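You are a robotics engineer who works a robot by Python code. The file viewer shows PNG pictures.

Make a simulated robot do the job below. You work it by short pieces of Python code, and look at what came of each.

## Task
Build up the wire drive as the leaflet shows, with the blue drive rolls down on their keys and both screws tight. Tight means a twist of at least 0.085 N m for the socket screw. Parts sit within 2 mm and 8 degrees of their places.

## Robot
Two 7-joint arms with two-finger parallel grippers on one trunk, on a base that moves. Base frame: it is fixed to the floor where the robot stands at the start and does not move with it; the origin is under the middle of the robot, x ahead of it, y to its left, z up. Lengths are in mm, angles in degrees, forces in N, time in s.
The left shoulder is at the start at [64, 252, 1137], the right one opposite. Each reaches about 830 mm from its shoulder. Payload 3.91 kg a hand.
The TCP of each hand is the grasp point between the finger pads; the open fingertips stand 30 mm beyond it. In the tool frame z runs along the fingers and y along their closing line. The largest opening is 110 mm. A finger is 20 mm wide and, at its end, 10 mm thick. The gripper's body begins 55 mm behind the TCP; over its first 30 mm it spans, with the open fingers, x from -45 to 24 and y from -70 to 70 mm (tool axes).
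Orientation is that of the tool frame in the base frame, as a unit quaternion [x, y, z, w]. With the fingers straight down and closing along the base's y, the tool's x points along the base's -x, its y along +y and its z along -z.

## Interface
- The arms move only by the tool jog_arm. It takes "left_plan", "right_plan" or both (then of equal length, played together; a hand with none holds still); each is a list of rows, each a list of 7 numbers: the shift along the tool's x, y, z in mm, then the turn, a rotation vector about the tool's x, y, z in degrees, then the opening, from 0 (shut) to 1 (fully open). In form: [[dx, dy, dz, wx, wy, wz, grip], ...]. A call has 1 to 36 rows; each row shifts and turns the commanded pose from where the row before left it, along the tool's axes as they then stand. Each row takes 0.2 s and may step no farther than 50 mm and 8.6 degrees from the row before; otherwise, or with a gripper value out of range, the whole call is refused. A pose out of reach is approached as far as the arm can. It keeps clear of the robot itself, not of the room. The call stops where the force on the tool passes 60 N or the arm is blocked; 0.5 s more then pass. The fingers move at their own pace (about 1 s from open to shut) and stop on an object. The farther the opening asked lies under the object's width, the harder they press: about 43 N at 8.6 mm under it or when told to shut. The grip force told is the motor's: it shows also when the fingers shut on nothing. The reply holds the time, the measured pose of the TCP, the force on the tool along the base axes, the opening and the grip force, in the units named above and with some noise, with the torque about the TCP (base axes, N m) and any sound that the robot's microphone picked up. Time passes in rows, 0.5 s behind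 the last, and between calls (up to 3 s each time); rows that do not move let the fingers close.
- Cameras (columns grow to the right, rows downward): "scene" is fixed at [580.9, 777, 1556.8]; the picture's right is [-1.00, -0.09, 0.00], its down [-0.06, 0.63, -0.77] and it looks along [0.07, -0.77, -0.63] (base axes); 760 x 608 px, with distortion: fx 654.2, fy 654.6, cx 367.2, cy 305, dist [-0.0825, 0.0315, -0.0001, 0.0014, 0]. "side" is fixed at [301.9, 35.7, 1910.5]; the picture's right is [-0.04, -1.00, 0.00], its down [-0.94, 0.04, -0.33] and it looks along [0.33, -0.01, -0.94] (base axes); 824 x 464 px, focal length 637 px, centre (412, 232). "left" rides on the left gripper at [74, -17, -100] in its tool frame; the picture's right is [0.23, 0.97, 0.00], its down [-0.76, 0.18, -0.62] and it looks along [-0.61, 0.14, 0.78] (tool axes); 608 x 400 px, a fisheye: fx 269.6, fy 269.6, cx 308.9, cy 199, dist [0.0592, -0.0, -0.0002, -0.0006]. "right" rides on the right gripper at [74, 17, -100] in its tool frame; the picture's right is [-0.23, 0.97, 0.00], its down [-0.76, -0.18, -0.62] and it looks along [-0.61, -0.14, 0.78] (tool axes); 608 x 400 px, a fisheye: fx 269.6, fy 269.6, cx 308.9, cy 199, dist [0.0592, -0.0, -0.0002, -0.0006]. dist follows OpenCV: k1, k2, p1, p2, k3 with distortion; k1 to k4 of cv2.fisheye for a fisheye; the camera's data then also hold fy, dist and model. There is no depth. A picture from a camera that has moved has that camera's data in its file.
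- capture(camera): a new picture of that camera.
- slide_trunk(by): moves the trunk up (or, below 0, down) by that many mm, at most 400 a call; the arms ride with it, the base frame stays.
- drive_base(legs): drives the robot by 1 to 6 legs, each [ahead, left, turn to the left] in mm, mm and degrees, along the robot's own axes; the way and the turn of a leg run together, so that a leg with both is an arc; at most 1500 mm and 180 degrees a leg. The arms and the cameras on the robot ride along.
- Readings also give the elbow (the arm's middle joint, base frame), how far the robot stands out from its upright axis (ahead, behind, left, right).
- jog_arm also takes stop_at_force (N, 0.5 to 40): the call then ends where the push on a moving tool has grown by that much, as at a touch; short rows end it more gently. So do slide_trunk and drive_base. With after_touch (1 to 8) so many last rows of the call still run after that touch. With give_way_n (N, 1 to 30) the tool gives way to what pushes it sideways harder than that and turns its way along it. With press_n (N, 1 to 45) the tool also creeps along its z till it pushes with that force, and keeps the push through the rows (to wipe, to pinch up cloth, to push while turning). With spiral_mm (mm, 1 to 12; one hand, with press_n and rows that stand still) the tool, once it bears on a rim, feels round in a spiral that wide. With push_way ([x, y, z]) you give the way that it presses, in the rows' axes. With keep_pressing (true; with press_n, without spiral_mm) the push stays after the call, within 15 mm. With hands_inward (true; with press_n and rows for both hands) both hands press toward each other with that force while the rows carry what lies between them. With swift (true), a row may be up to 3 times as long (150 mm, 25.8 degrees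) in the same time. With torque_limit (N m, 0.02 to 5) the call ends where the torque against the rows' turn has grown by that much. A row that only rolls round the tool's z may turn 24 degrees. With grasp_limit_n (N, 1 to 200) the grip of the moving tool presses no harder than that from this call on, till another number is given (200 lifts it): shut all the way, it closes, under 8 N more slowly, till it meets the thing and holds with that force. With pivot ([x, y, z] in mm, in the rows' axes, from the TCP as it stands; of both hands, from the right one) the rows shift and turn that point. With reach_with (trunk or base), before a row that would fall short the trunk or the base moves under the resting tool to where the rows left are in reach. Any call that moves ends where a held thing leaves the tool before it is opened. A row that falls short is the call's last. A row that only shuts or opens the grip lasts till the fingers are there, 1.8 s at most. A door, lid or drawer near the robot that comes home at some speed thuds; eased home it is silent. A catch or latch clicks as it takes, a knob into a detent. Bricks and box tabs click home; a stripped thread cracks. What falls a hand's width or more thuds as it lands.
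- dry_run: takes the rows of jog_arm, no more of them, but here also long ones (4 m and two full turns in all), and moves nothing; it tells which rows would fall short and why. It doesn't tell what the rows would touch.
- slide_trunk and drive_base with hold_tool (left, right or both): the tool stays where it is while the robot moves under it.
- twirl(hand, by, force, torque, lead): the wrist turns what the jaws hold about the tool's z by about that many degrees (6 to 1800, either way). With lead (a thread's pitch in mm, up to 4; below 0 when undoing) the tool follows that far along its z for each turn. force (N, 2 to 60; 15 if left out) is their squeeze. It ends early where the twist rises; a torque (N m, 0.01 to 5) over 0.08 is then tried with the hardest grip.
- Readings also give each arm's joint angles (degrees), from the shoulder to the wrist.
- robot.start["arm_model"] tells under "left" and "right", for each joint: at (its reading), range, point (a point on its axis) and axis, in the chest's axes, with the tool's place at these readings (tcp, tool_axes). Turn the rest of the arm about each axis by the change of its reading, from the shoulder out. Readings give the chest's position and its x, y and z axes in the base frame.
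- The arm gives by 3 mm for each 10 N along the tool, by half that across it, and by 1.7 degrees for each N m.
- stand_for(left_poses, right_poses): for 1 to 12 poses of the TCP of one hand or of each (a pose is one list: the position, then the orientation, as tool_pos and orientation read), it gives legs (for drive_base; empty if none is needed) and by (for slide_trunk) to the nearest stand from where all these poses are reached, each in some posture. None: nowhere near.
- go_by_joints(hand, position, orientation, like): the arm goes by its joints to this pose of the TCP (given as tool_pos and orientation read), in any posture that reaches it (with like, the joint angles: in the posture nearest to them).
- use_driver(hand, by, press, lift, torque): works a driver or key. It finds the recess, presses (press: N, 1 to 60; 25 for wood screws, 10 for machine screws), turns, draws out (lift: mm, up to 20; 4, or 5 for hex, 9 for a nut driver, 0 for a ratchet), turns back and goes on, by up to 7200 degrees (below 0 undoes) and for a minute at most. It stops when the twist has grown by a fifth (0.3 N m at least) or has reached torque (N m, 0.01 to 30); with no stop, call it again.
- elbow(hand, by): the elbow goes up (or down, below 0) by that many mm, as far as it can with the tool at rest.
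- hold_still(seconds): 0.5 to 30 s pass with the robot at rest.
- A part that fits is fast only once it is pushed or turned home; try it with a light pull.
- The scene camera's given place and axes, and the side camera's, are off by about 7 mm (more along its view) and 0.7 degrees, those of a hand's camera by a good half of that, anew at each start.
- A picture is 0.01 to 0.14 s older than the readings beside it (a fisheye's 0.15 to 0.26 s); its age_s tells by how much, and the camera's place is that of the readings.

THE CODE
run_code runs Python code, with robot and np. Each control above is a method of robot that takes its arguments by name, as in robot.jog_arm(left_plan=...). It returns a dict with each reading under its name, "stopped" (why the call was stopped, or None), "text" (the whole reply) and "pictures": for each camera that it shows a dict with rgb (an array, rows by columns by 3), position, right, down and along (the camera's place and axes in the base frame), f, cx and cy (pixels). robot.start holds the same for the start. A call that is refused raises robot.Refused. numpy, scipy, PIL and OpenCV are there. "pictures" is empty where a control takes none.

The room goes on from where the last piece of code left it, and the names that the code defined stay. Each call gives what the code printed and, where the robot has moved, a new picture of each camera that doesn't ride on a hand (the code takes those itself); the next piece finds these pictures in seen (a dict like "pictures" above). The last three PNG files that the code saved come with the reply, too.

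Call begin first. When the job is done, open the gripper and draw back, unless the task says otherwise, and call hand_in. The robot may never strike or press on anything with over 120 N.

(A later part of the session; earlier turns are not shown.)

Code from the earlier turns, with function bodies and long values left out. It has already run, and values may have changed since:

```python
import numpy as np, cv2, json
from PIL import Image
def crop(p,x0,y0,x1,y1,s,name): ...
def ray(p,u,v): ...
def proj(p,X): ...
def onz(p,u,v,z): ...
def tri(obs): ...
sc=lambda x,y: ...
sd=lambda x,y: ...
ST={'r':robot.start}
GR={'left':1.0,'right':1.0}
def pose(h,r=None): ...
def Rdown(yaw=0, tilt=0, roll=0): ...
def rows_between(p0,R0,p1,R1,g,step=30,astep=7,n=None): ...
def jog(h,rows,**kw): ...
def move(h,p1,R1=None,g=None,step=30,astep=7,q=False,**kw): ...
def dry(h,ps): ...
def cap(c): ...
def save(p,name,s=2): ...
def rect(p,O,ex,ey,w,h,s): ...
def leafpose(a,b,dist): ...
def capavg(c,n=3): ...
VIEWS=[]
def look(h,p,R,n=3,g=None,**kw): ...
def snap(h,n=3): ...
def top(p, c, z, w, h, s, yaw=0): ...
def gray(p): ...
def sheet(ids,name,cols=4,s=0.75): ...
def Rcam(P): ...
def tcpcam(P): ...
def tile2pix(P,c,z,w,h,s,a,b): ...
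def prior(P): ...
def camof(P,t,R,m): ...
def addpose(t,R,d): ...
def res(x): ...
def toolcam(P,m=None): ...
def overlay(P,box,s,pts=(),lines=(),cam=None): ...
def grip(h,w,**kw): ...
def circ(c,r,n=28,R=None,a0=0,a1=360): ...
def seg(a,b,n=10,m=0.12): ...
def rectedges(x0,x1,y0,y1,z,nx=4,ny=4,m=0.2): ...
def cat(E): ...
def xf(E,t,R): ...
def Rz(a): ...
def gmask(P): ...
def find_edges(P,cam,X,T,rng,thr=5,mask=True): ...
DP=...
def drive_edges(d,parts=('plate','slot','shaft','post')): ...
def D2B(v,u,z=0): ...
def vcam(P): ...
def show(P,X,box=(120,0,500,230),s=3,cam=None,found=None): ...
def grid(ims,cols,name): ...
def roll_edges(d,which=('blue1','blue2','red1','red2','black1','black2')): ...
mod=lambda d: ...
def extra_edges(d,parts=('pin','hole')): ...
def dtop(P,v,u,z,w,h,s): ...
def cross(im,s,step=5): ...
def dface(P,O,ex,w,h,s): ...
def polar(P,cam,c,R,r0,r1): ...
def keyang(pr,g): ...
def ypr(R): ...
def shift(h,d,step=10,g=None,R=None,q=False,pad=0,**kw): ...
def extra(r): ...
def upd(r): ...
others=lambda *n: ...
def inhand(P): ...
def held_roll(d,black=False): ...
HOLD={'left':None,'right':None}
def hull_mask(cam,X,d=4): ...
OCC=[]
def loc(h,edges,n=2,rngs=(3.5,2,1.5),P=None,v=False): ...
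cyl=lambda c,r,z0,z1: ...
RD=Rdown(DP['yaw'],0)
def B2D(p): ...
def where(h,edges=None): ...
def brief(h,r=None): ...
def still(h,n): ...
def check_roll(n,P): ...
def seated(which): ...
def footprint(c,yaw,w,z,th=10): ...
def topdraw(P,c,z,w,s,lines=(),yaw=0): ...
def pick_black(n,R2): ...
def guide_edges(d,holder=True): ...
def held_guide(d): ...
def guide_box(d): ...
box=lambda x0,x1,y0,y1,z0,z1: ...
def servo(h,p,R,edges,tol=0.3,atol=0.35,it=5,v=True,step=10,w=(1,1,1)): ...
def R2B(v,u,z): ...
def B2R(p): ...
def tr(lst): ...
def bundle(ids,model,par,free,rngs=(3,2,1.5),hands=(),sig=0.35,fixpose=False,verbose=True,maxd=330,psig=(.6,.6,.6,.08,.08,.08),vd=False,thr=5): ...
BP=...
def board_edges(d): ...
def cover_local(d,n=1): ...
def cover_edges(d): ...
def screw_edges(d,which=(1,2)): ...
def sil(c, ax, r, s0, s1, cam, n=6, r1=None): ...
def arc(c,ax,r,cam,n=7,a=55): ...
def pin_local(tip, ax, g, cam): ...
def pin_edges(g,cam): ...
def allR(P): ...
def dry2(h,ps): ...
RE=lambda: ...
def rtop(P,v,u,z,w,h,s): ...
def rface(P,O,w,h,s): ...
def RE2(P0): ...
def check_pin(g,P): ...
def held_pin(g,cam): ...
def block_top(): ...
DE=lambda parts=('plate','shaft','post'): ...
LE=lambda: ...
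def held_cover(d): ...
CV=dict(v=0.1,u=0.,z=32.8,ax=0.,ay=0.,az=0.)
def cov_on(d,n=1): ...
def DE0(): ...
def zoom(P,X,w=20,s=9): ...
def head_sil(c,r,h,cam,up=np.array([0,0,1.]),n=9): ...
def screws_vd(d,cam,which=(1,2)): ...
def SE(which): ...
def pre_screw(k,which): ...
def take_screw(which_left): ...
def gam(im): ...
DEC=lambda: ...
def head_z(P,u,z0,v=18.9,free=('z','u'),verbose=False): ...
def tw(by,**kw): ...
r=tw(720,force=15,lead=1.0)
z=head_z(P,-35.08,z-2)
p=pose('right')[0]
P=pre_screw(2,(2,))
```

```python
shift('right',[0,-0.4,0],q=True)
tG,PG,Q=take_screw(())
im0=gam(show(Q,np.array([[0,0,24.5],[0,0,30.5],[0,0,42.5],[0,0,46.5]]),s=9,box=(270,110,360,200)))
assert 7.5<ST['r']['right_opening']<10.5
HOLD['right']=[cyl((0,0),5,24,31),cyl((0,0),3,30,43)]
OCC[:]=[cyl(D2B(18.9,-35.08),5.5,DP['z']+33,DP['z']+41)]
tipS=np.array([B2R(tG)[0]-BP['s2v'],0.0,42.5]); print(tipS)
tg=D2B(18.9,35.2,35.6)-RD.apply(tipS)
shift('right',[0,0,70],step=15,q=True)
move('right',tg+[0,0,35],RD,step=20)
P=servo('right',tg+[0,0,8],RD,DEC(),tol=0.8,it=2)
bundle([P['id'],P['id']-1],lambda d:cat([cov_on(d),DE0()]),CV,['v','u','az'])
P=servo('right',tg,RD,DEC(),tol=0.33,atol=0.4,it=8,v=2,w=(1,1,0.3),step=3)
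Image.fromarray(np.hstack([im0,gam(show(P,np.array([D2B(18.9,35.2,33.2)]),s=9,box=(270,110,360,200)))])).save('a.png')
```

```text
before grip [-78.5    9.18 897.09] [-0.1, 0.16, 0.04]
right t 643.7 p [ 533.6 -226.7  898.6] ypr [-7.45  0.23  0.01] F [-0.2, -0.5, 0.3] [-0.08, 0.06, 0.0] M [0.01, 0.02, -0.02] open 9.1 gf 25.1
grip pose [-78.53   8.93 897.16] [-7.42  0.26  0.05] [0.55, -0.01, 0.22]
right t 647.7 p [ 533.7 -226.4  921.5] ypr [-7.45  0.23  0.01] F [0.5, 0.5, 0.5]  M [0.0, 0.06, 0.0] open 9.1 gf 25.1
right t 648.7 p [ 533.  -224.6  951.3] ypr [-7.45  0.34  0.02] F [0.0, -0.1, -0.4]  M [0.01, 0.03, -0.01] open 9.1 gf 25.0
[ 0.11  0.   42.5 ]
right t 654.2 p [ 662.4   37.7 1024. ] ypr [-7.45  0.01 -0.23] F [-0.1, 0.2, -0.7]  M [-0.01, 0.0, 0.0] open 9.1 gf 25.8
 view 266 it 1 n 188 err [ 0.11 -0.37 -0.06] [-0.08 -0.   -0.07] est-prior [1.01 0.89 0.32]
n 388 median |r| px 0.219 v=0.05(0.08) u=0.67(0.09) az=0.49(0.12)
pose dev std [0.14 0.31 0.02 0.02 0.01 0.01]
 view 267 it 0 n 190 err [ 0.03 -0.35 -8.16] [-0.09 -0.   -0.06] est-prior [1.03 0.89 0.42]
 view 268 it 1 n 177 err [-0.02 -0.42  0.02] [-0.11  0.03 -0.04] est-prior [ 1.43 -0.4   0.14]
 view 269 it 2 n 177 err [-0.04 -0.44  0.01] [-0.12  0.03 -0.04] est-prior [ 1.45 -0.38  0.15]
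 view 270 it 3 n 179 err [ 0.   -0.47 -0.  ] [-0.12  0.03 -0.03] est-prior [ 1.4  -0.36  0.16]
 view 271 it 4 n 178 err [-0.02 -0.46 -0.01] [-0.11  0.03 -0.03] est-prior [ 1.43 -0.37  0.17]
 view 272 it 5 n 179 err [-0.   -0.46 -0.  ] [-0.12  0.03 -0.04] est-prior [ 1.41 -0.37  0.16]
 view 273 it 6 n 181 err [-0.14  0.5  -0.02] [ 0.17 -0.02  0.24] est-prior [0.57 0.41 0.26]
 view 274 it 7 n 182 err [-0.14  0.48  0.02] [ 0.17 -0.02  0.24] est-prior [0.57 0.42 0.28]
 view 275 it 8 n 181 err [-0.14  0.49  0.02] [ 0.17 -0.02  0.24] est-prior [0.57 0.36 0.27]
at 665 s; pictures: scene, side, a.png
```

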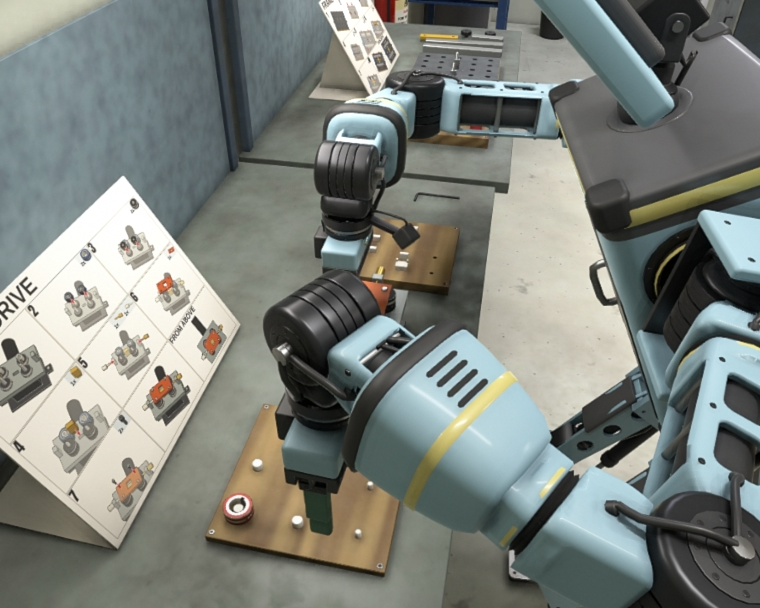

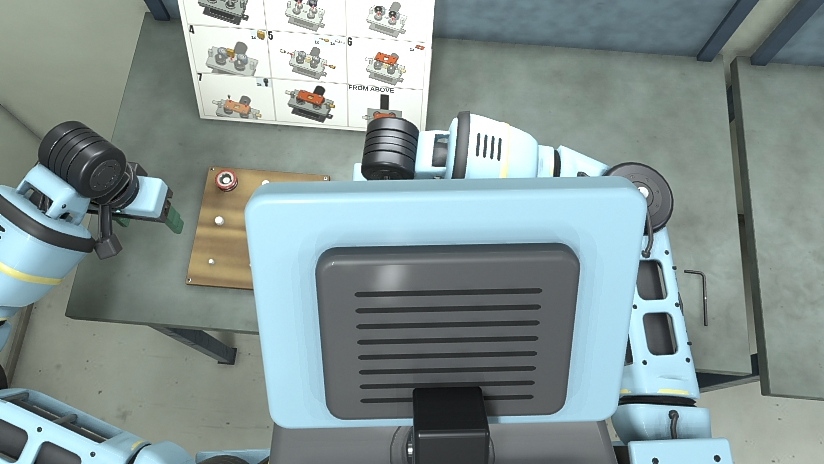

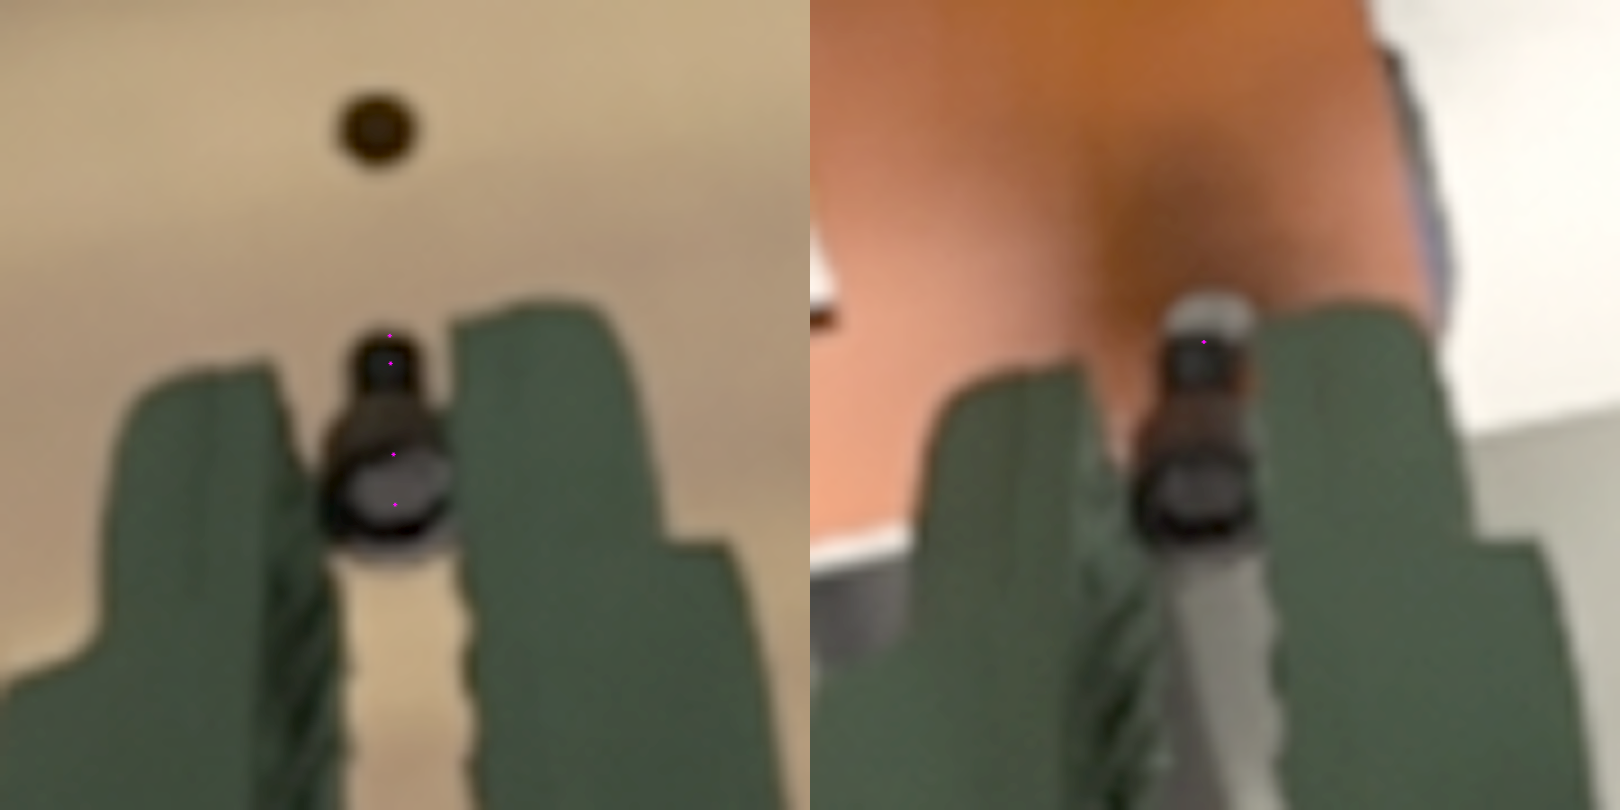

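```python
tg2=D2B(18.75,35.65,35.6)-RD.apply(tipS)
P=servo('right',tg2,RD,DEC(),tol=0.33,atol=0.45,it=5,v=2,w=(1,1,0.3),step=3)
r=shift('right',[0,0,-14],step=0.5,stop_at_force=3); P=where('right',DEC())
print('tip',B2D(P['est'][0]+P['est'][1].apply(tipS)))
Image.fromarray(np.hstack([show(P,None,s=3,box=(150,0,420,270)),gam(show(P,None,s=9,box=(270,110,360,200)))])).save('a.png')
```

```text
view 276 it 0 n 180 err [-0.22  0.95  0.01] [ 0.18 -0.03  0.24] est-prior [0.56 0.37 0.29]
 view 277 it 1 n 178 err [ 0.39 -0.07  0.18] [ 0.12 -0.03 -0.27] est-prior [0.01 1.32 0.06]
 view 278 it 2 n 179 err [ 0.45 -0.14  0.16] [ 0.12 -0.02 -0.26] est-prior [-0.06  1.33  0.08]
 view 279 it 3 n 178 err [ 0.33 -0.03  0.17] [-0.13  0.    0.01] est-prior [-0.01  1.36  0.19]
   >> 674.7 ["stopped in row 27 (right hand): the force on the tool changed by as much as was asked; the commanded pose now lies on the row's line, as far along as the tool got"]
right t 674.7 p [662.1  39.6 978.1] ypr [-7.34 -0.11 -0.12] F [-2.9, -0.3, -0.3]  M [-0.03, 0.1, -0.02] open 9.1 gf 25.0
  view 280 n 176 TCP in drive [18.53 35.33 67.12] ypr [ 0.06 -0.05 -0.22] meanF [-3.06, -2.45, 0.14] M [-0.05, 0.06, 0.02]
tip [18.38 35.17 24.62]
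at 675 s; pictures: scene, side, a.png
```

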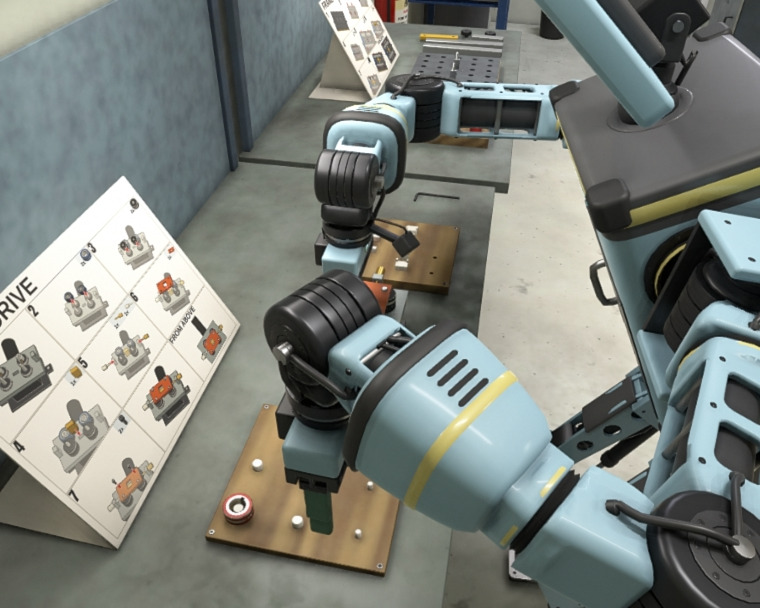

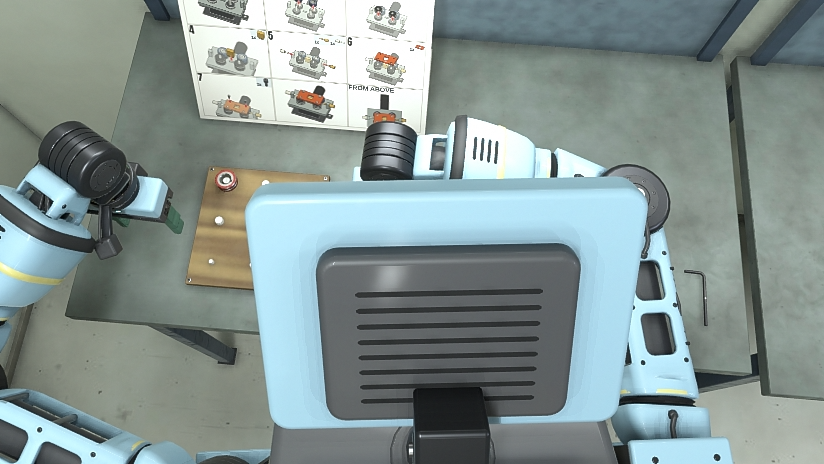

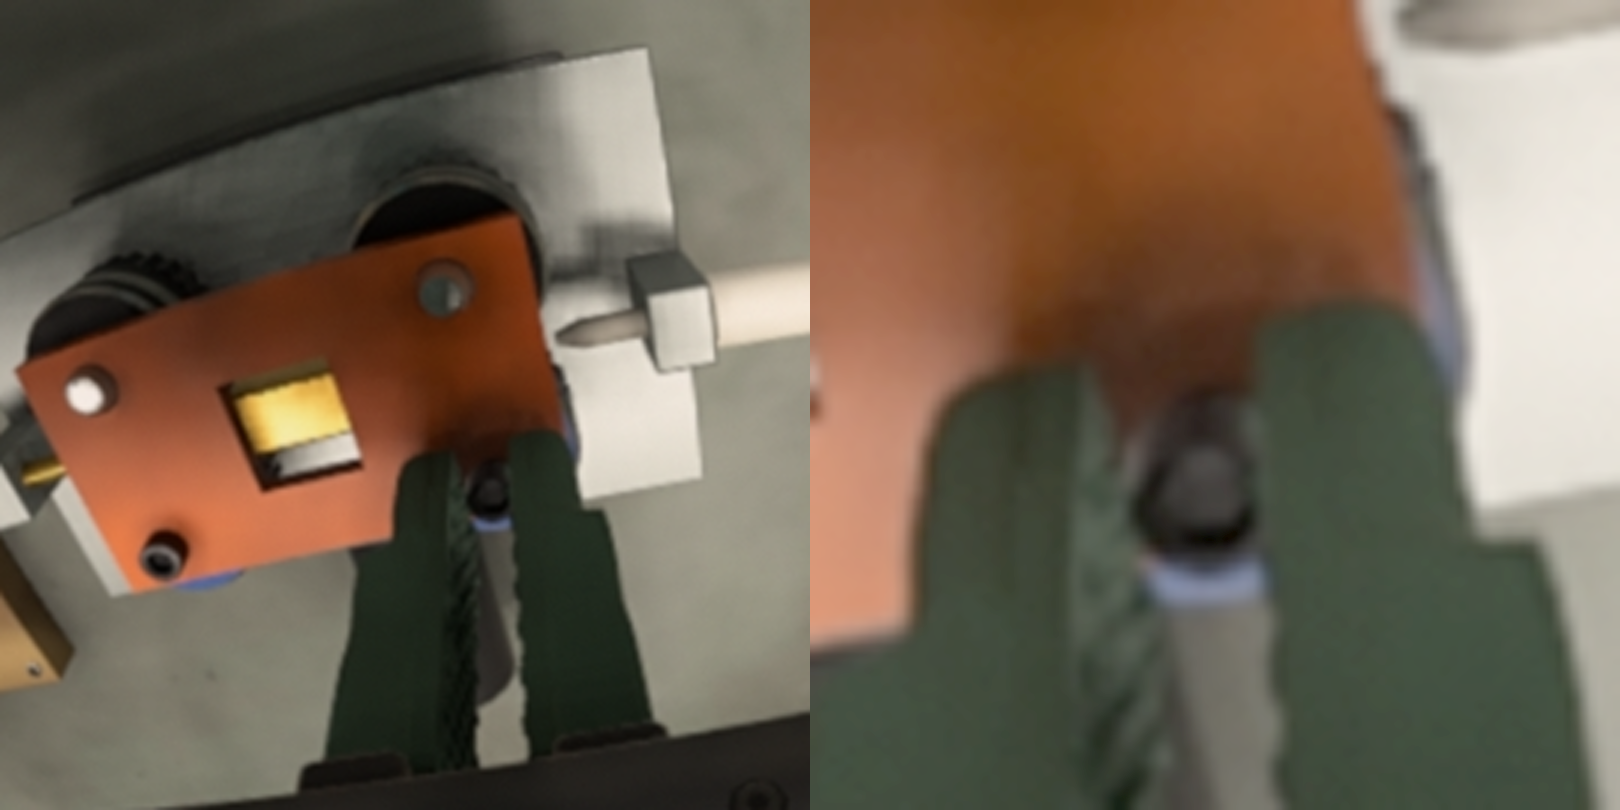

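```python
shift('right',[-0.5,-0.45,0],pad=4)
r=shift('right',[0,0,-3],step=0.25,stop_at_force=3); P=where('right',DEC())
r=tw(360,force=15,lead=1.0)
HOLD['right']=[cyl((0,0),6,20,36)]
P=where('right',DEC()); z=head_z(P,35.08,37.)
shift('right',[0,0,1.0],pad=2)
r=tw(720,force=15,lead=1.0)
P=where('right',DEC()); z=head_z(P,35.08,z-2)
Image.fromarray(np.hstack([show(P,None,s=3,box=(200,0,470,270)),gam(show(P,None,s=9,box=(270,110,360,200)))])).save('a.png')
```

```text
right t 676.4 p [662.1  39.6 978.1] ypr [-7.45  0.01 -0.11] F [-0.1, 0.8, -0.2] [-0.11, -0.24, 0.39] M [-0.03, 0.04, 0.02] open 9.0 gf 24.5
   >> 679.1 ["stopped in row 11 (right hand): the force on the tool changed by as much as was asked; the commanded pose now lies on the row's line, as far along as the tool got"]
right t 679.1 p [662.1  39.6 978.1] ypr [-7.45  0.01 -0.11] F [0.7, 0.2, 0.3]  M [-0.01, 0.04, 0.02] open 9.1 gf 25.0
  view 281 n 175 TCP in drive [18.55 35.34 67.11] ypr [ 0.07  0.02 -0.2 ] meanF [-0.25, 0.52, 0.56] M [-0.03, 0.03, 0.01]
   >> 696.1 ['fingers rolled: 360.0', 'strokes: 3']
right t 696.1 p [662.4  40.9 976.4] ypr [172.78   0.02  -0.34] F [-0.4, -0.3, -0.2] [-0.08, -0.05, -0.21] M [0.0, -0.03, 0.0] open 15.9 gf 0.0
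  view 282 n 128 TCP in drive [18.65 34.91 65.55] ypr [180.27   0.1   -0.31] meanF [-0.02, -0.05, -0.23] M [-0.01, 0.0, -0.03]
   head underside z 36.77 (seat on cover reads about 33.9) u 35.02 n 22
right t 697.4 p [662.   40.3 977.5] ypr [172.78   0.02  -0.34] F [-0.7, -0.4, -0.2] [0.0, 0.05, -0.43] M [0.03, 0.01, -0.01] open 15.9 gf 0.0
   >> 740.9 ['fingers rolled: 720.0', 'strokes: 5']
right t 740.9 p [661.8  38.2 974.4] ypr [172.09   0.6   -0.42] F [-0.4, 0.4, 0.5] [0.0, -0.23, -0.29] M [0.0, 0.0, -0.01] open 16.9 gf 0.0
  view 284 n 131 TCP in drive [19.02 34.87 64.02] ypr [179.56   0.6   -0.49] meanF [-0.1, 0.12, 0.3] M [-0.01, -0.02, 0.0]
   head underside z 34.83 (seat on cover reads about 33.9) u 35.13 n 22
at 742 s; pictures: scene, side, a.png
```

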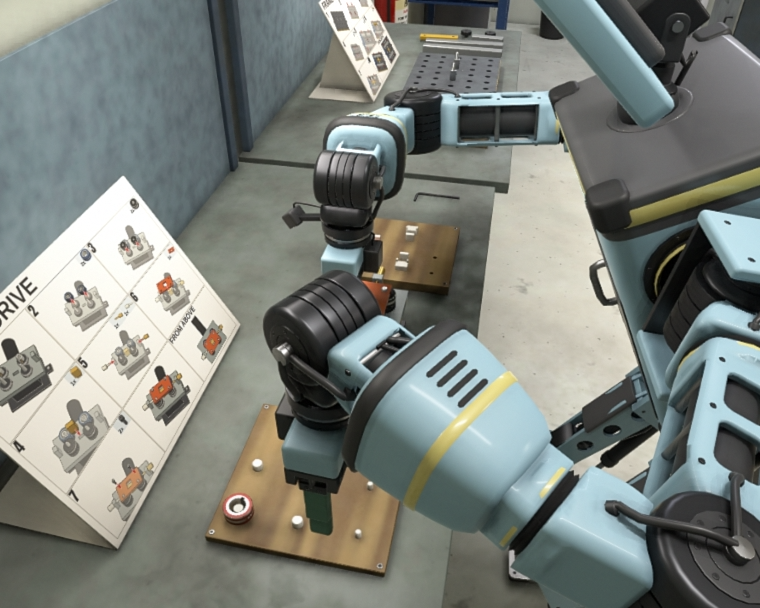

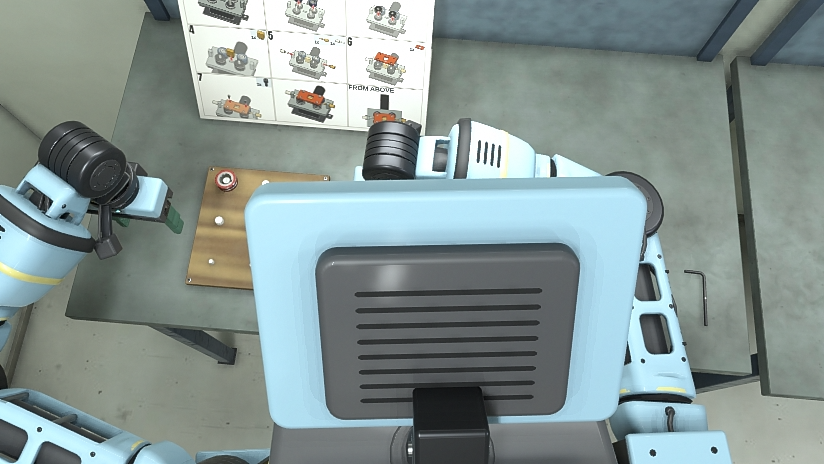

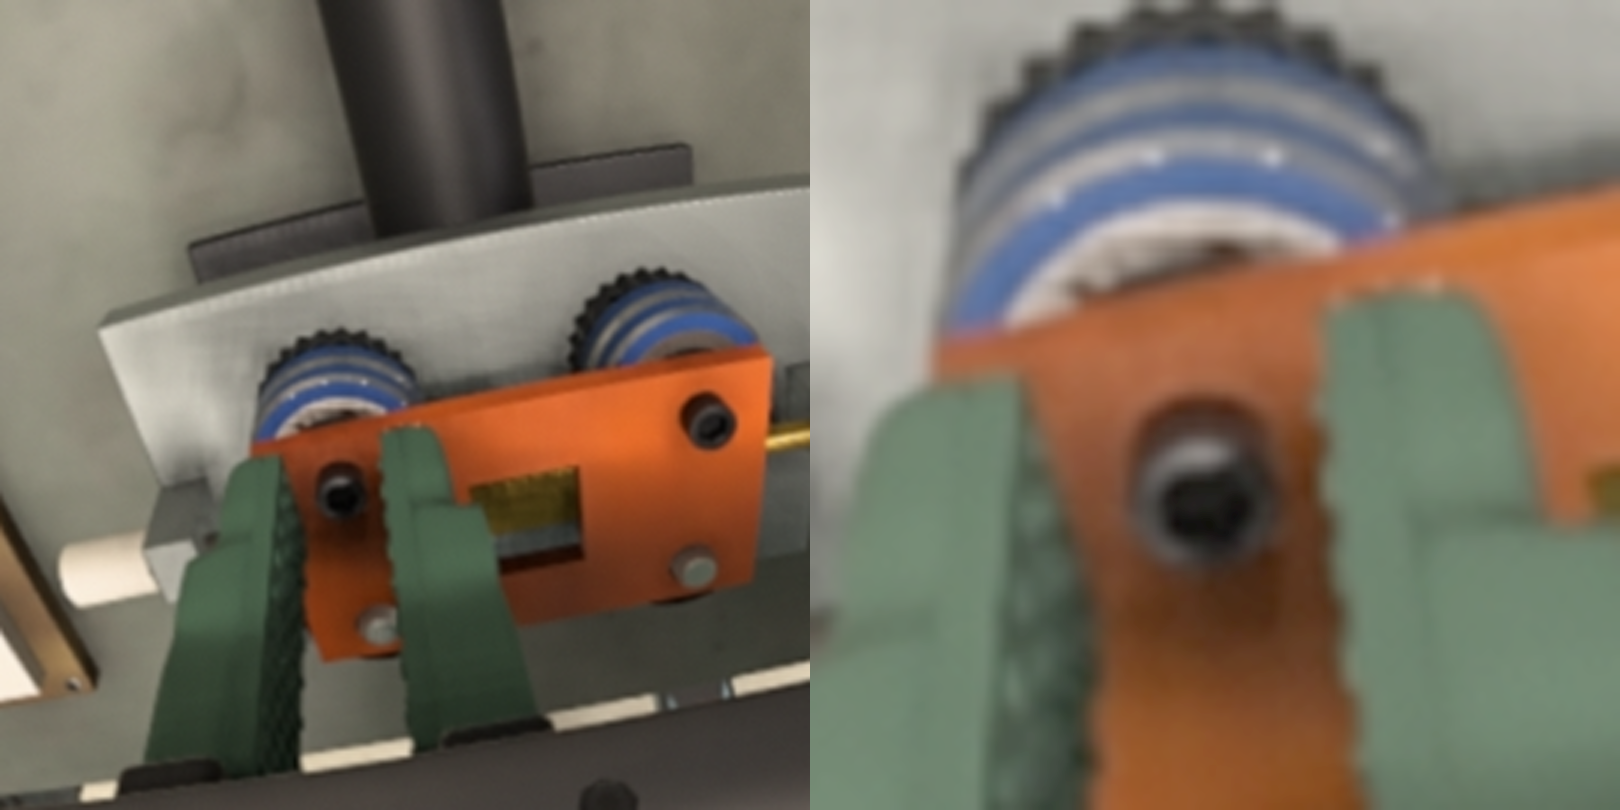

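```python
P=servo('right',D2B(18.9,35.05,65.3),Rdown(DP['yaw']+180,0),DEC(),tol=0.55,atol=0.45,it=3,step=3)
r=tw(720,force=15,lead=1.0,torque=0.13); print(r['text'][-400:])
P=where('right',DEC()); z=head_z(P,35.08,z-1)
Image.fromarray(np.hstack([show(P,None,s=3,box=(200,0,470,270)),gam(show(P,None,s=9,box=(270,110,360,200)))])).save('a.png')
```

```text
view 289 it 3 n 133 err [ 0.84  0.06 -0.44] [ 0.26  0.02 -0.15] est-prior [ 1.24  0.16 -0.72]
   >> 775.8 ['fingers rolled: 345.0', 'strokes: 4', 'stopped: the twist at the wrist rose to the torque asked for']
right t 775.8 p [662.4  39.6 975.8] ypr [-157.63    0.18   -0.27] F [-0.3, -0.5, -0.3] [-0.09, -0.2, -0.06] M [0.01, 0.01, -0.01] open 15.0 gf 0.1
4.4, 98.6, 58.6]
right_elbow: [586.2, -255.6, 1120.2]
trunk travel left (down, up): [-404.0, 111.0]
robot x, y, heading: [190.4, 2.5, -0.1]
stands out: [571.0, 289.0, 627.0, 319.0]
chest position: [234.8, -0.6, 1149.7]
chest axes: [[0.8955, -0.0037, -0.4451], [0.0042, 1.0, 0.0], [0.4451, -0.0019, 0.8955]]
fingers rolled: 345.0
strokes: 4
stopped: the twist at the wrist rose to the torque asked for
  view 290 n 75 TCP in drive [18.84 35.14 64.83] ypr [-150.25    0.17   -0.21] meanF [-0.14, -0.15, 0.03] M [0.02, -0.02, 0.02]
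   head underside z 33.96 (seat on cover reads about 33.9) u 35.25 n 30
at 776 s; pictures: scene, side, a.png
```

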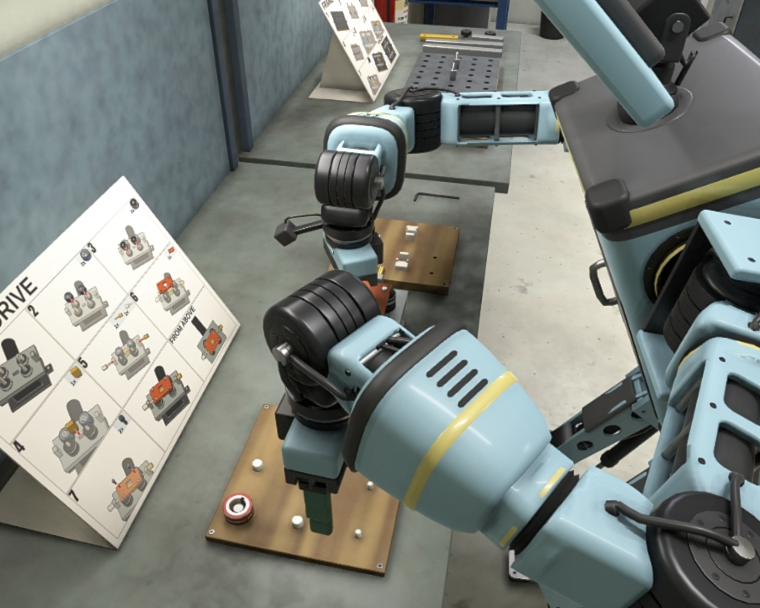

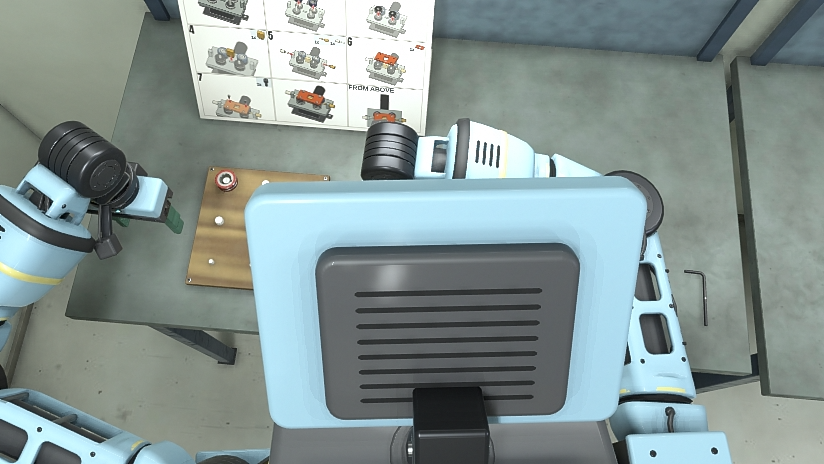

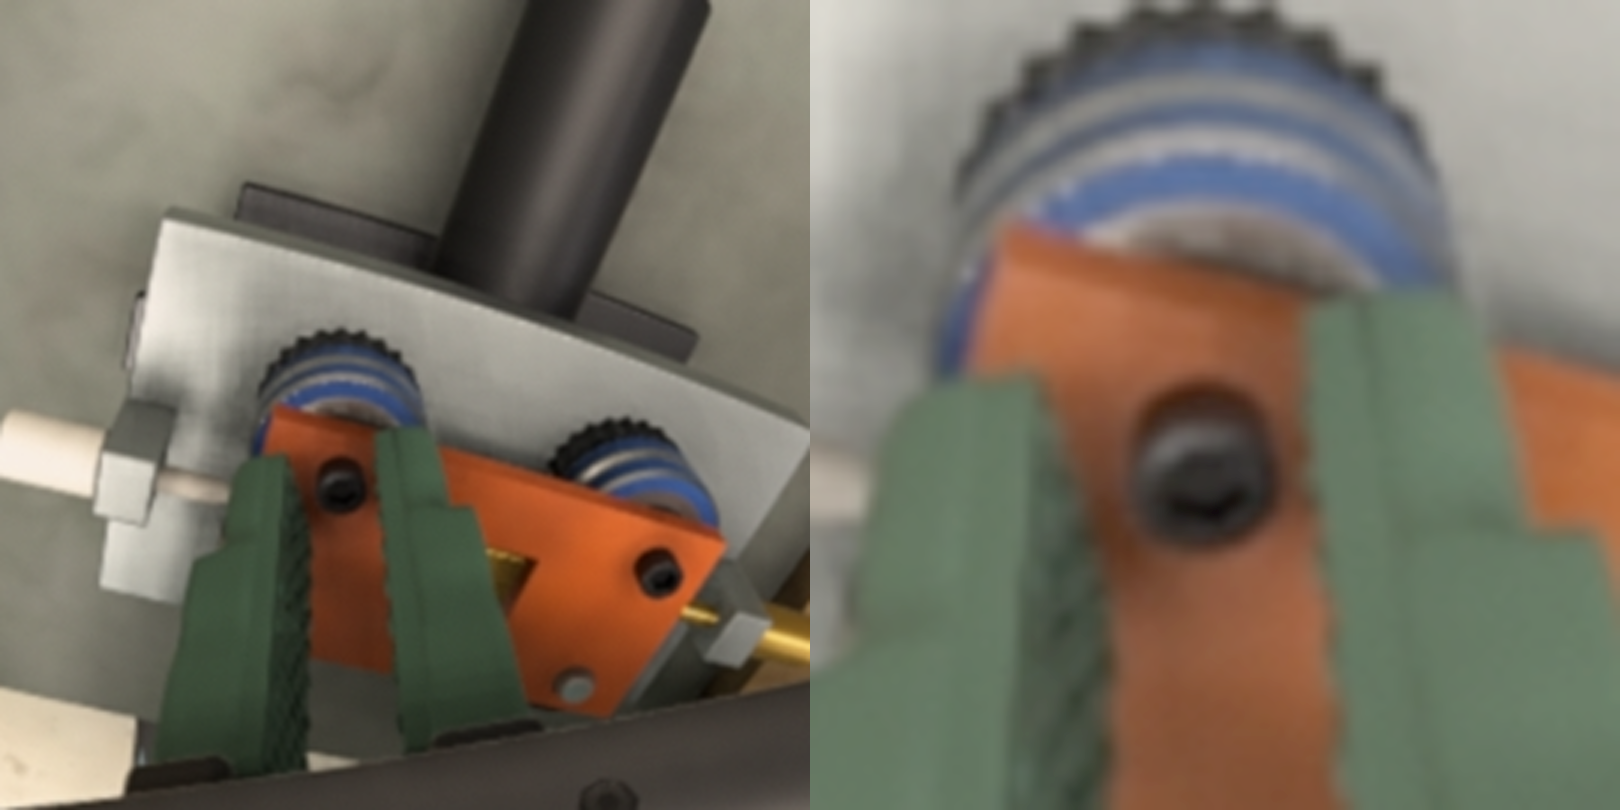

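```python
def goto_screw(u,z,yaw):
    OCC[:]=[cyl(D2B(18.9,-u),5.5,DP['z']+33,DP['z']+41)]
    grip('right',20); shift('right',[0,0,18],step=5,q=True)
    R=Rdown(DP['yaw']+yaw,0); p=pose('right')[0]
    if np.degrees((pose('right')[1].inv()*R).magnitude())>100: move('right',p,Rdown(DP['yaw']-90,0),q=True)
    move('right',D2B(18.9,u,84),R,step=12,q=True); print(ST['r']['right_joint angles'])
    P=servo('right',D2B(18.9,u,78),R,DEC(),tol=0.7,it=3)
    r=shift('right',D2B(18.9,u,z+0.3)-P['est'][0],step=2,stop_at_force=4,q=True); assert not r['stopped']
    return servo('right',D2B(18.9,u,z),R,DEC(),tol=0.55,atol=0.45,it=4,step=3)
P=goto_screw(-35.05,65.2,0); z=head_z(P,-35.08,35.)
r=tw(720,force=15,lead=1.0,torque=0.13)
P=where('right',DEC()); z=head_z(P,-35.08,34)
Image.fromarray(np.hstack([show(P,None,s=3,box=(200,0,470,270)),gam(show(P,None,s=9,box=(270,110,360,200)))])).save('a.png')
```

```text
[114.2, 16.9, -79.8, 98.6, -90.9, 100.0, -91.5]
 view 295 it 3 n 175 err [ 0.25 -0.79 -0.72] [0.19 0.14 0.01] est-prior [0.6  0.65 0.58]
 view 298 it 2 n 179 err [-0.05 -0.2   0.13] [-0.11 -0.18 -0.02] est-prior [-0.02  0.76  0.03]
   head underside z 34.49 (seat on cover reads about 33.9) u -35.25 n 30
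   >> 826.3 ['fingers rolled: 380.0', 'strokes: 5', 'stopped: it turns too hard, or the strokes slip, at about 0.12 N m']
right t 826.3 p [653.8 -29.2 974.1] ypr [112.27   0.13   0.22] F [-0.3, 0.0, 0.5] [-0.18, 0.06, -0.01] M [0.01, 0.01, -0.02] open 16.2 gf 0.0
  view 300 n 87 TCP in drive [ 19.03 -35.2   63.62] ypr [119.78   0.09   0.21] meanF [-0.01, -0.15, 0.16] M [0.0, -0.05, -0.01]
   head underside z 33.39 (seat on cover reads about 33.9) u -34.88 n 30
at 827 s; pictures: scene, side, a.png
```

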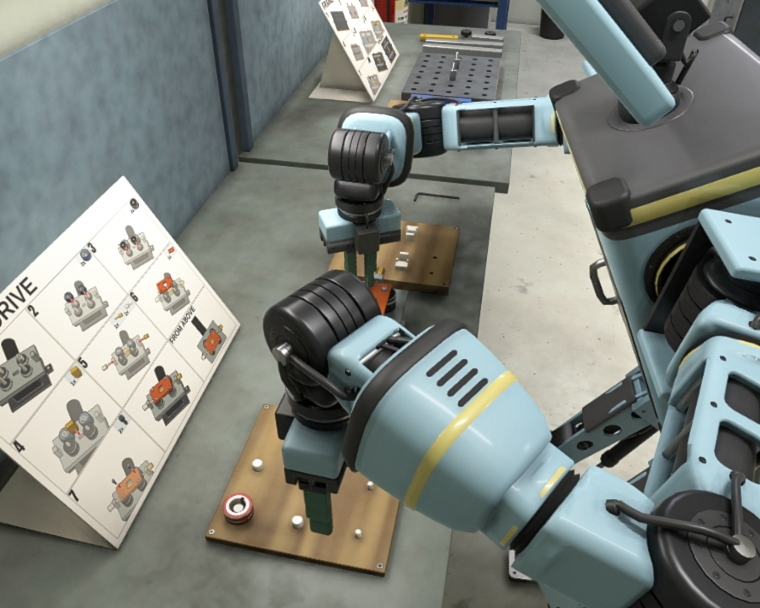

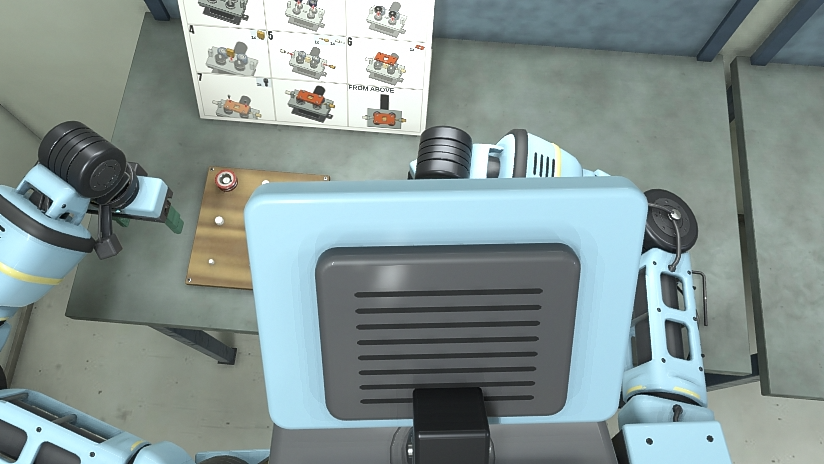

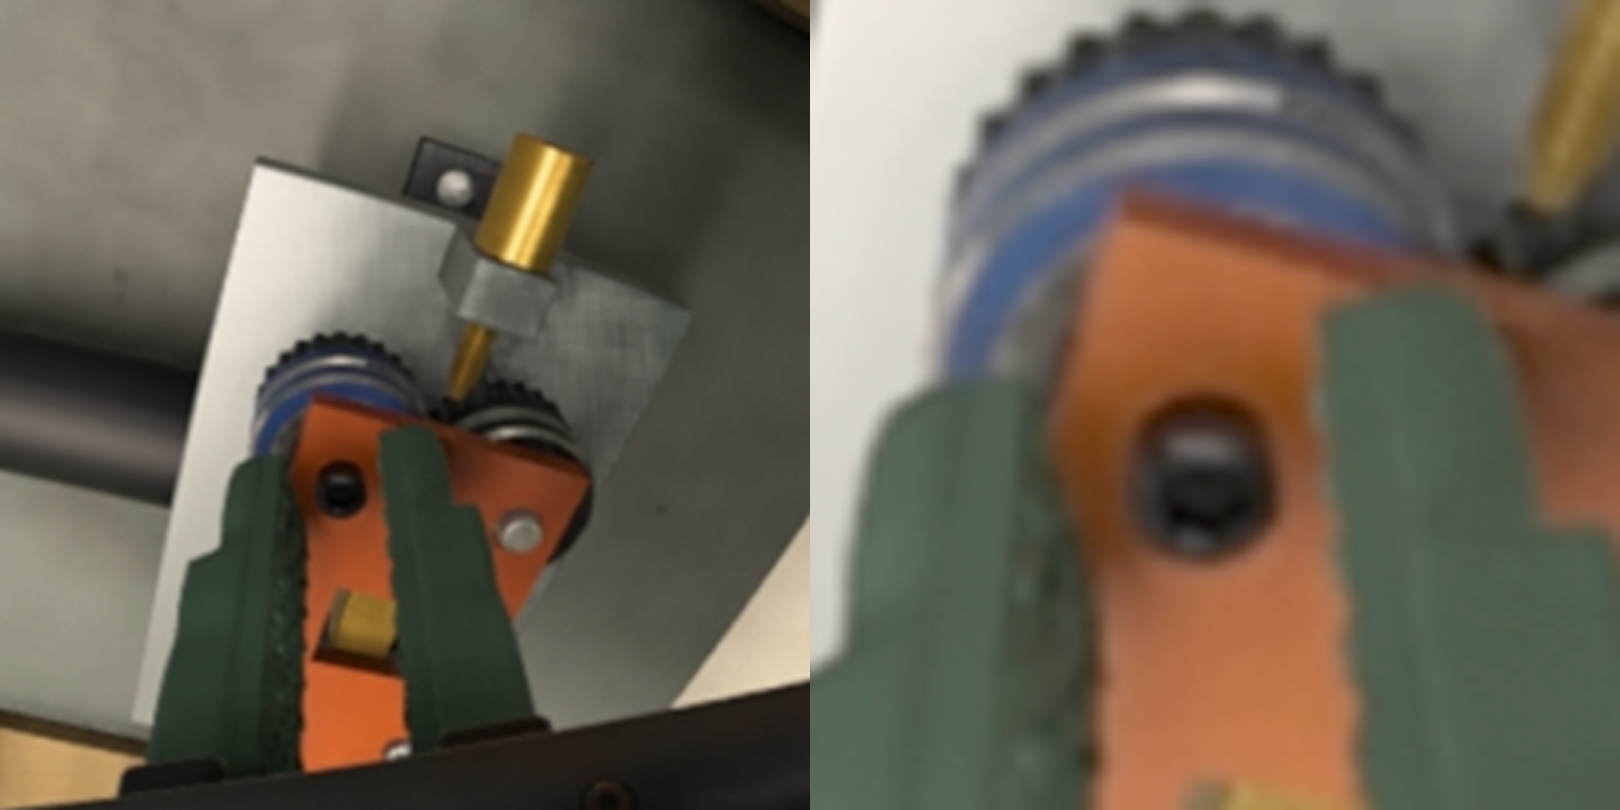

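```python
def meanM(n=8):
    M=[];F=[]
    for i in range(n):
        r=upd(robot.hold_still(seconds=0.5)); M.append(r['right_moment']); F.append(r['right_mean force'])
    return np.mean(M,0),np.mean(F,0)
def roll(a,step=6,**kw):
    n=int(np.ceil(abs(a)/step)); return jog('right',[[0,0,0,0,0,a/n,GR['right']]]*n,**kw)
grip('right',20,grasp_limit_n=200); shift('right',[0,0,1.0],q=True)
roll(-150,step=12); print(ST['r']['right_joint angles'])
P=servo('right',D2B(18.9,-35.05,64.3),Rdown(DP['yaw']-90,0),DEC(),tol=0.5,atol=0.6,it=4,step=3)
def twist_test(steps=(2,2,3,4,6,8,10,10)):
    M0,F0=meanM(); print('open: Mz %.3f'%M0[2],F0)
    grip('right',0); jog('right',still('right',3)); M,F=meanM(); print('shut: Mz %.3f'%M[2],F,'gf',ST['r']['right_grip_force'],ST['r']['right_opening'])
    tot=0
    for a in steps:
        roll(a,step=1.5); tot+=a; M,F=meanM(6); print('rolled',tot,'yaw %.1f'%ypr(pose('right')[1])[0],'Mz %.3f'%(M[2]-M0[2]),F)
        if M[2]-M0[2]>0.17: break
    grip('right',20)
Pa=P; twist_test()
```

```text
[112.0, 17.3, -80.7, 99.2, -92.7, 98.6, -1.3]
 view 306 it 4 n 114 err [-1.    0.37  0.  ] [-0.15  0.11  0.2 ] est-prior [ 0.88  0.59 -0.21]
open: Mz -0.005 [-0.05  0.04  0.11]
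shut: Mz 0.012 [-2.6   0.04  0.18] gf 42.5 8.7
rolled 2 yaw -99.3 Mz 0.028 [-0.14  0.04  0.29]
rolled 4 yaw -101.4 Mz 0.025 [-0.05  0.03  0.1 ]
rolled 7 yaw -104.5 Mz -0.032 [-2.77 -0.4   0.2 ]
rolled 11 yaw -108.6 Mz -0.038 [-3.11 -0.43 -0.14]
rolled 17 yaw -114.2 Mz 0.013 [-2.89 -0.18  0.15]
rolled 25 yaw -122.1 Mz 0.030 [-0.3   0.27 -0.1 ]
rolled 35 yaw -132.5 Mz 0.062 [-2.79 -0.53 -0.07]
rolled 45 yaw -142.3 Mz 0.013 [-2.81 -0.11  0.08]
at 879 s; pictures: scene, side
```

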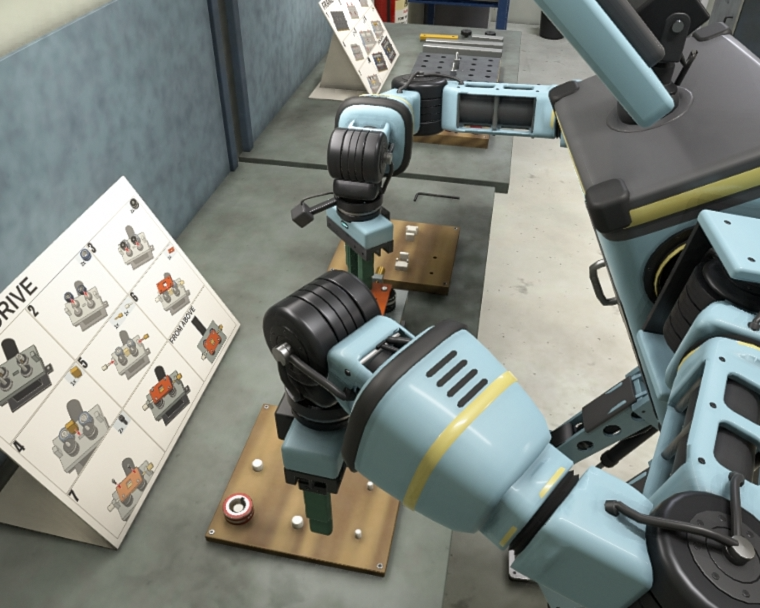

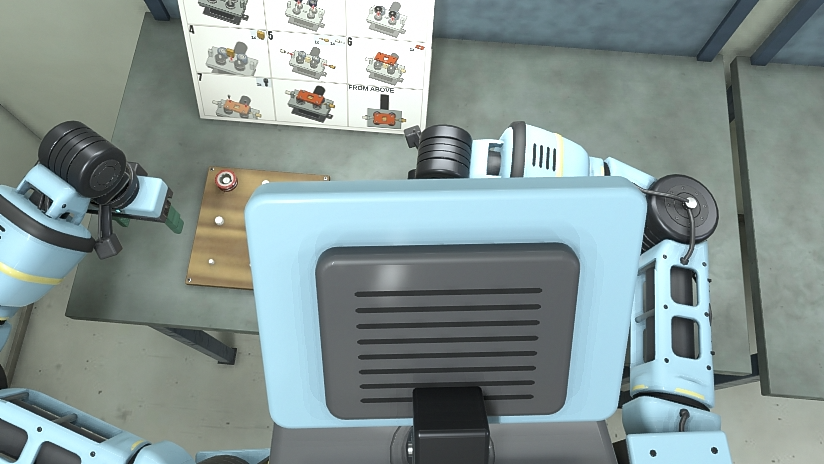

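```python
def torque_try(lim,step=4,amount=48):
    grip('right',0); jog('right',still('right',2))
    y0=ypr(pose('right')[1])[0]
    r=roll(amount,step=step,torque_limit=lim); y1=ypr(pose('right')[1])[0]
    a=(y0-y1)%360
    print('limit',lim,'step',step,'rolled %.1f'%a,'M',r['right_moment'],'F',r['right_force'],'STOP' if r['stopped'] else 'no stop')
    grip('right',20); roll(-a,step=12); return r['stopped']
roll(-45,step=12)
P=where('right',DEC()); z=head_z(P,-35.08,33.5)
for lim,step in[(0.09,1.5),(0.11,1.5),(0.11,4),(0.14,4),(0.18,4)]:
    torque_try(lim,step)
P=where('right',DEC()); z=head_z(P,-35.08,33.5)
```

```text
view 307 n 117 TCP in drive [ 19.14 -34.45  64.9 ] ypr [-89.89   0.15  -0.28] meanF [0.49, 0.16, 0.2] M [-0.01, 0.02, 0.0]
   head underside z 33.95 (seat on cover reads about 33.9) u -34.59 n 25
   >> 882.4 ['stopped in row 3 (right hand): the torque grew by the amount asked; the commanded pose is now the measured one']
limit 0.09 step 1.5 rolled 1.0 M [-0.03, -0.08, 0.04] F [-0.2, 1.7, -0.8] STOP
   >> 888.3 ['stopped in row 11 (right hand): the torque grew by the amount asked; the commanded pose is now the measured one']
limit 0.11 step 1.5 rolled 13.1 M [-0.06, 0.01, 0.04] F [-0.4, 0.6, 0.4] STOP
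   >> 891.4 ['stopped in row 2 (right hand): the torque grew by the amount asked; the commanded pose is now the measured one']
limit 0.11 step 4 rolled 1.6 M [-0.05, 0.04, -0.05] F [1.1, -0.4, -0.2] STOP
   >> 894.5 ['stopped in row 3 (right hand): the torque grew by the amount asked; the commanded pose is now the measured one']
limit 0.14 step 4 rolled 3.9 M [-0.03, 0.03, 0.05] F [0.6, -0.4, -0.6] STOP
   >> 897.7 ['stopped in row 4 (right hand): the torque grew by the amount asked; the commanded pose is now the measured one']
limit 0.18 step 4 rolled 7.6 M [0.01, -0.03, -0.04] F [0.3, -0.5, 0.5] STOP
  view 309 n 122 TCP in drive [ 18.89 -34.41  64.92] ypr [-89.99  -0.02   0.01] meanF [-0.15, -0.26, -0.14] M [0.0, -0.01, 0.02]
   head underside z 33.79 (seat on cover reads about 33.9) u -34.69 n 26
at 900 s; pictures: scene, side
```

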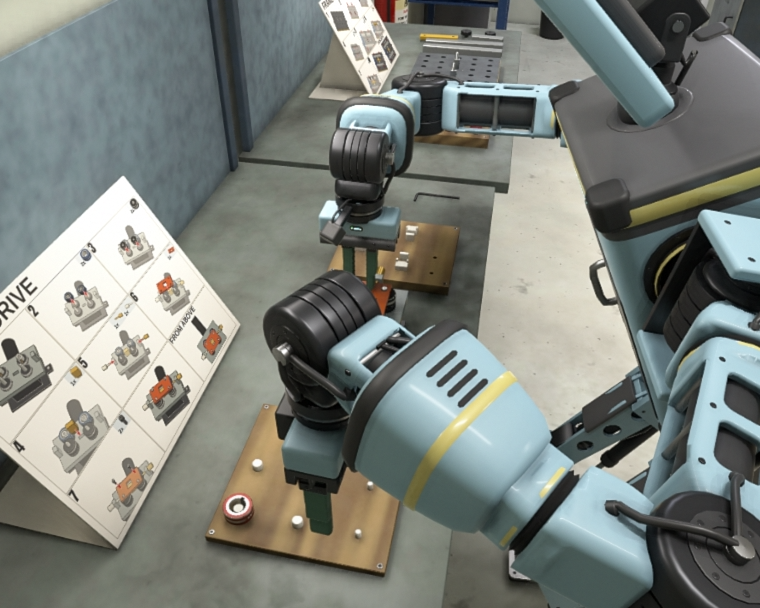

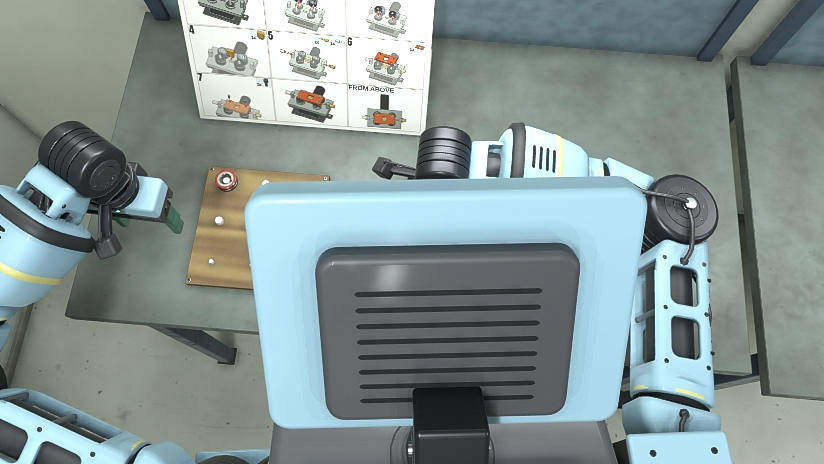

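```python
for lim in(0.06,0.09):
    r=roll(40,step=4,torque_limit=lim); print('control open',lim,r['stopped'],ypr(pose('right')[1])[0]); roll(-((DP['yaw']-90-ypr(pose('right')[1])[0])%360),step=12)
P=servo('right',D2B(18.9,-35.05,64.2),Rdown(DP['yaw']-90,0),DEC(),tol=0.5,atol=0.6,it=4,step=3)
for lim,step in[(0.2,4),(0.2,4),(0.2,4),(0.13,1.5),(0.13,1.5)]:
    torque_try(lim,step)
P=where('right',DEC()); z=head_z(P,-35.08,33.5)
```

```text
control open 0.06 None -137.43966737844997
control open 0.09 None -137.54646347665846
 view 312 it 1 n 115 err [ 0.03  0.39 -0.2 ] [-0.06  0.03  0.06] est-prior [ 0.97  1.18 -0.31]
   >> 911.9 ['stopped in row 5 (right hand): the torque grew by the amount asked; the commanded pose is now the measured one']
limit 0.2 step 4 rolled 16.0 M [0.04, -0.01, 0.02] F [-0.2, -1.1, 0.1] STOP
   >> 915.8 ['stopped in row 6 (right hand): the torque grew by the amount asked; the commanded pose is now the measured one']
limit 0.2 step 4 rolled 18.1 M [-0.03, 0.0, 0.03] F [0.4, -0.7, 0.0] STOP
   >> 920.0 ['stopped in row 7 (right hand): the torque grew by the amount asked; the commanded pose is now the measured one']
limit 0.2 step 4 rolled 21.2 M [0.03, 0.04, 0.0] F [-0.1, 0.3, 0.8] STOP
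   >> 925.7 ['stopped in row 14 (right hand): the torque grew by the amount asked; the commanded pose is now the measured one']
limit 0.13 step 1.5 rolled 19.2 M [-0.01, 0.02, -0.03] F [0.3, 0.2, 0.5] STOP
   >> 931.6 ['stopped in row 14 (right hand): the torque grew by the amount asked; the commanded pose is now the measured one']
limit 0.13 step 1.5 rolled 18.9 M [0.03, -0.02, 0.03] F [0.0, 1.3, -0.1] STOP
  view 313 n 115 TCP in drive [ 18.54 -35.27  64.54] ypr [-89.69  -0.19   0.02] meanF [-0.04, -0.19, 0.14] M [0.03, -0.02, -0.01]
   head underside z 33.99 (seat on cover reads about 33.9) u -34.47 n 27
at 934 s; pictures: scene, side
```

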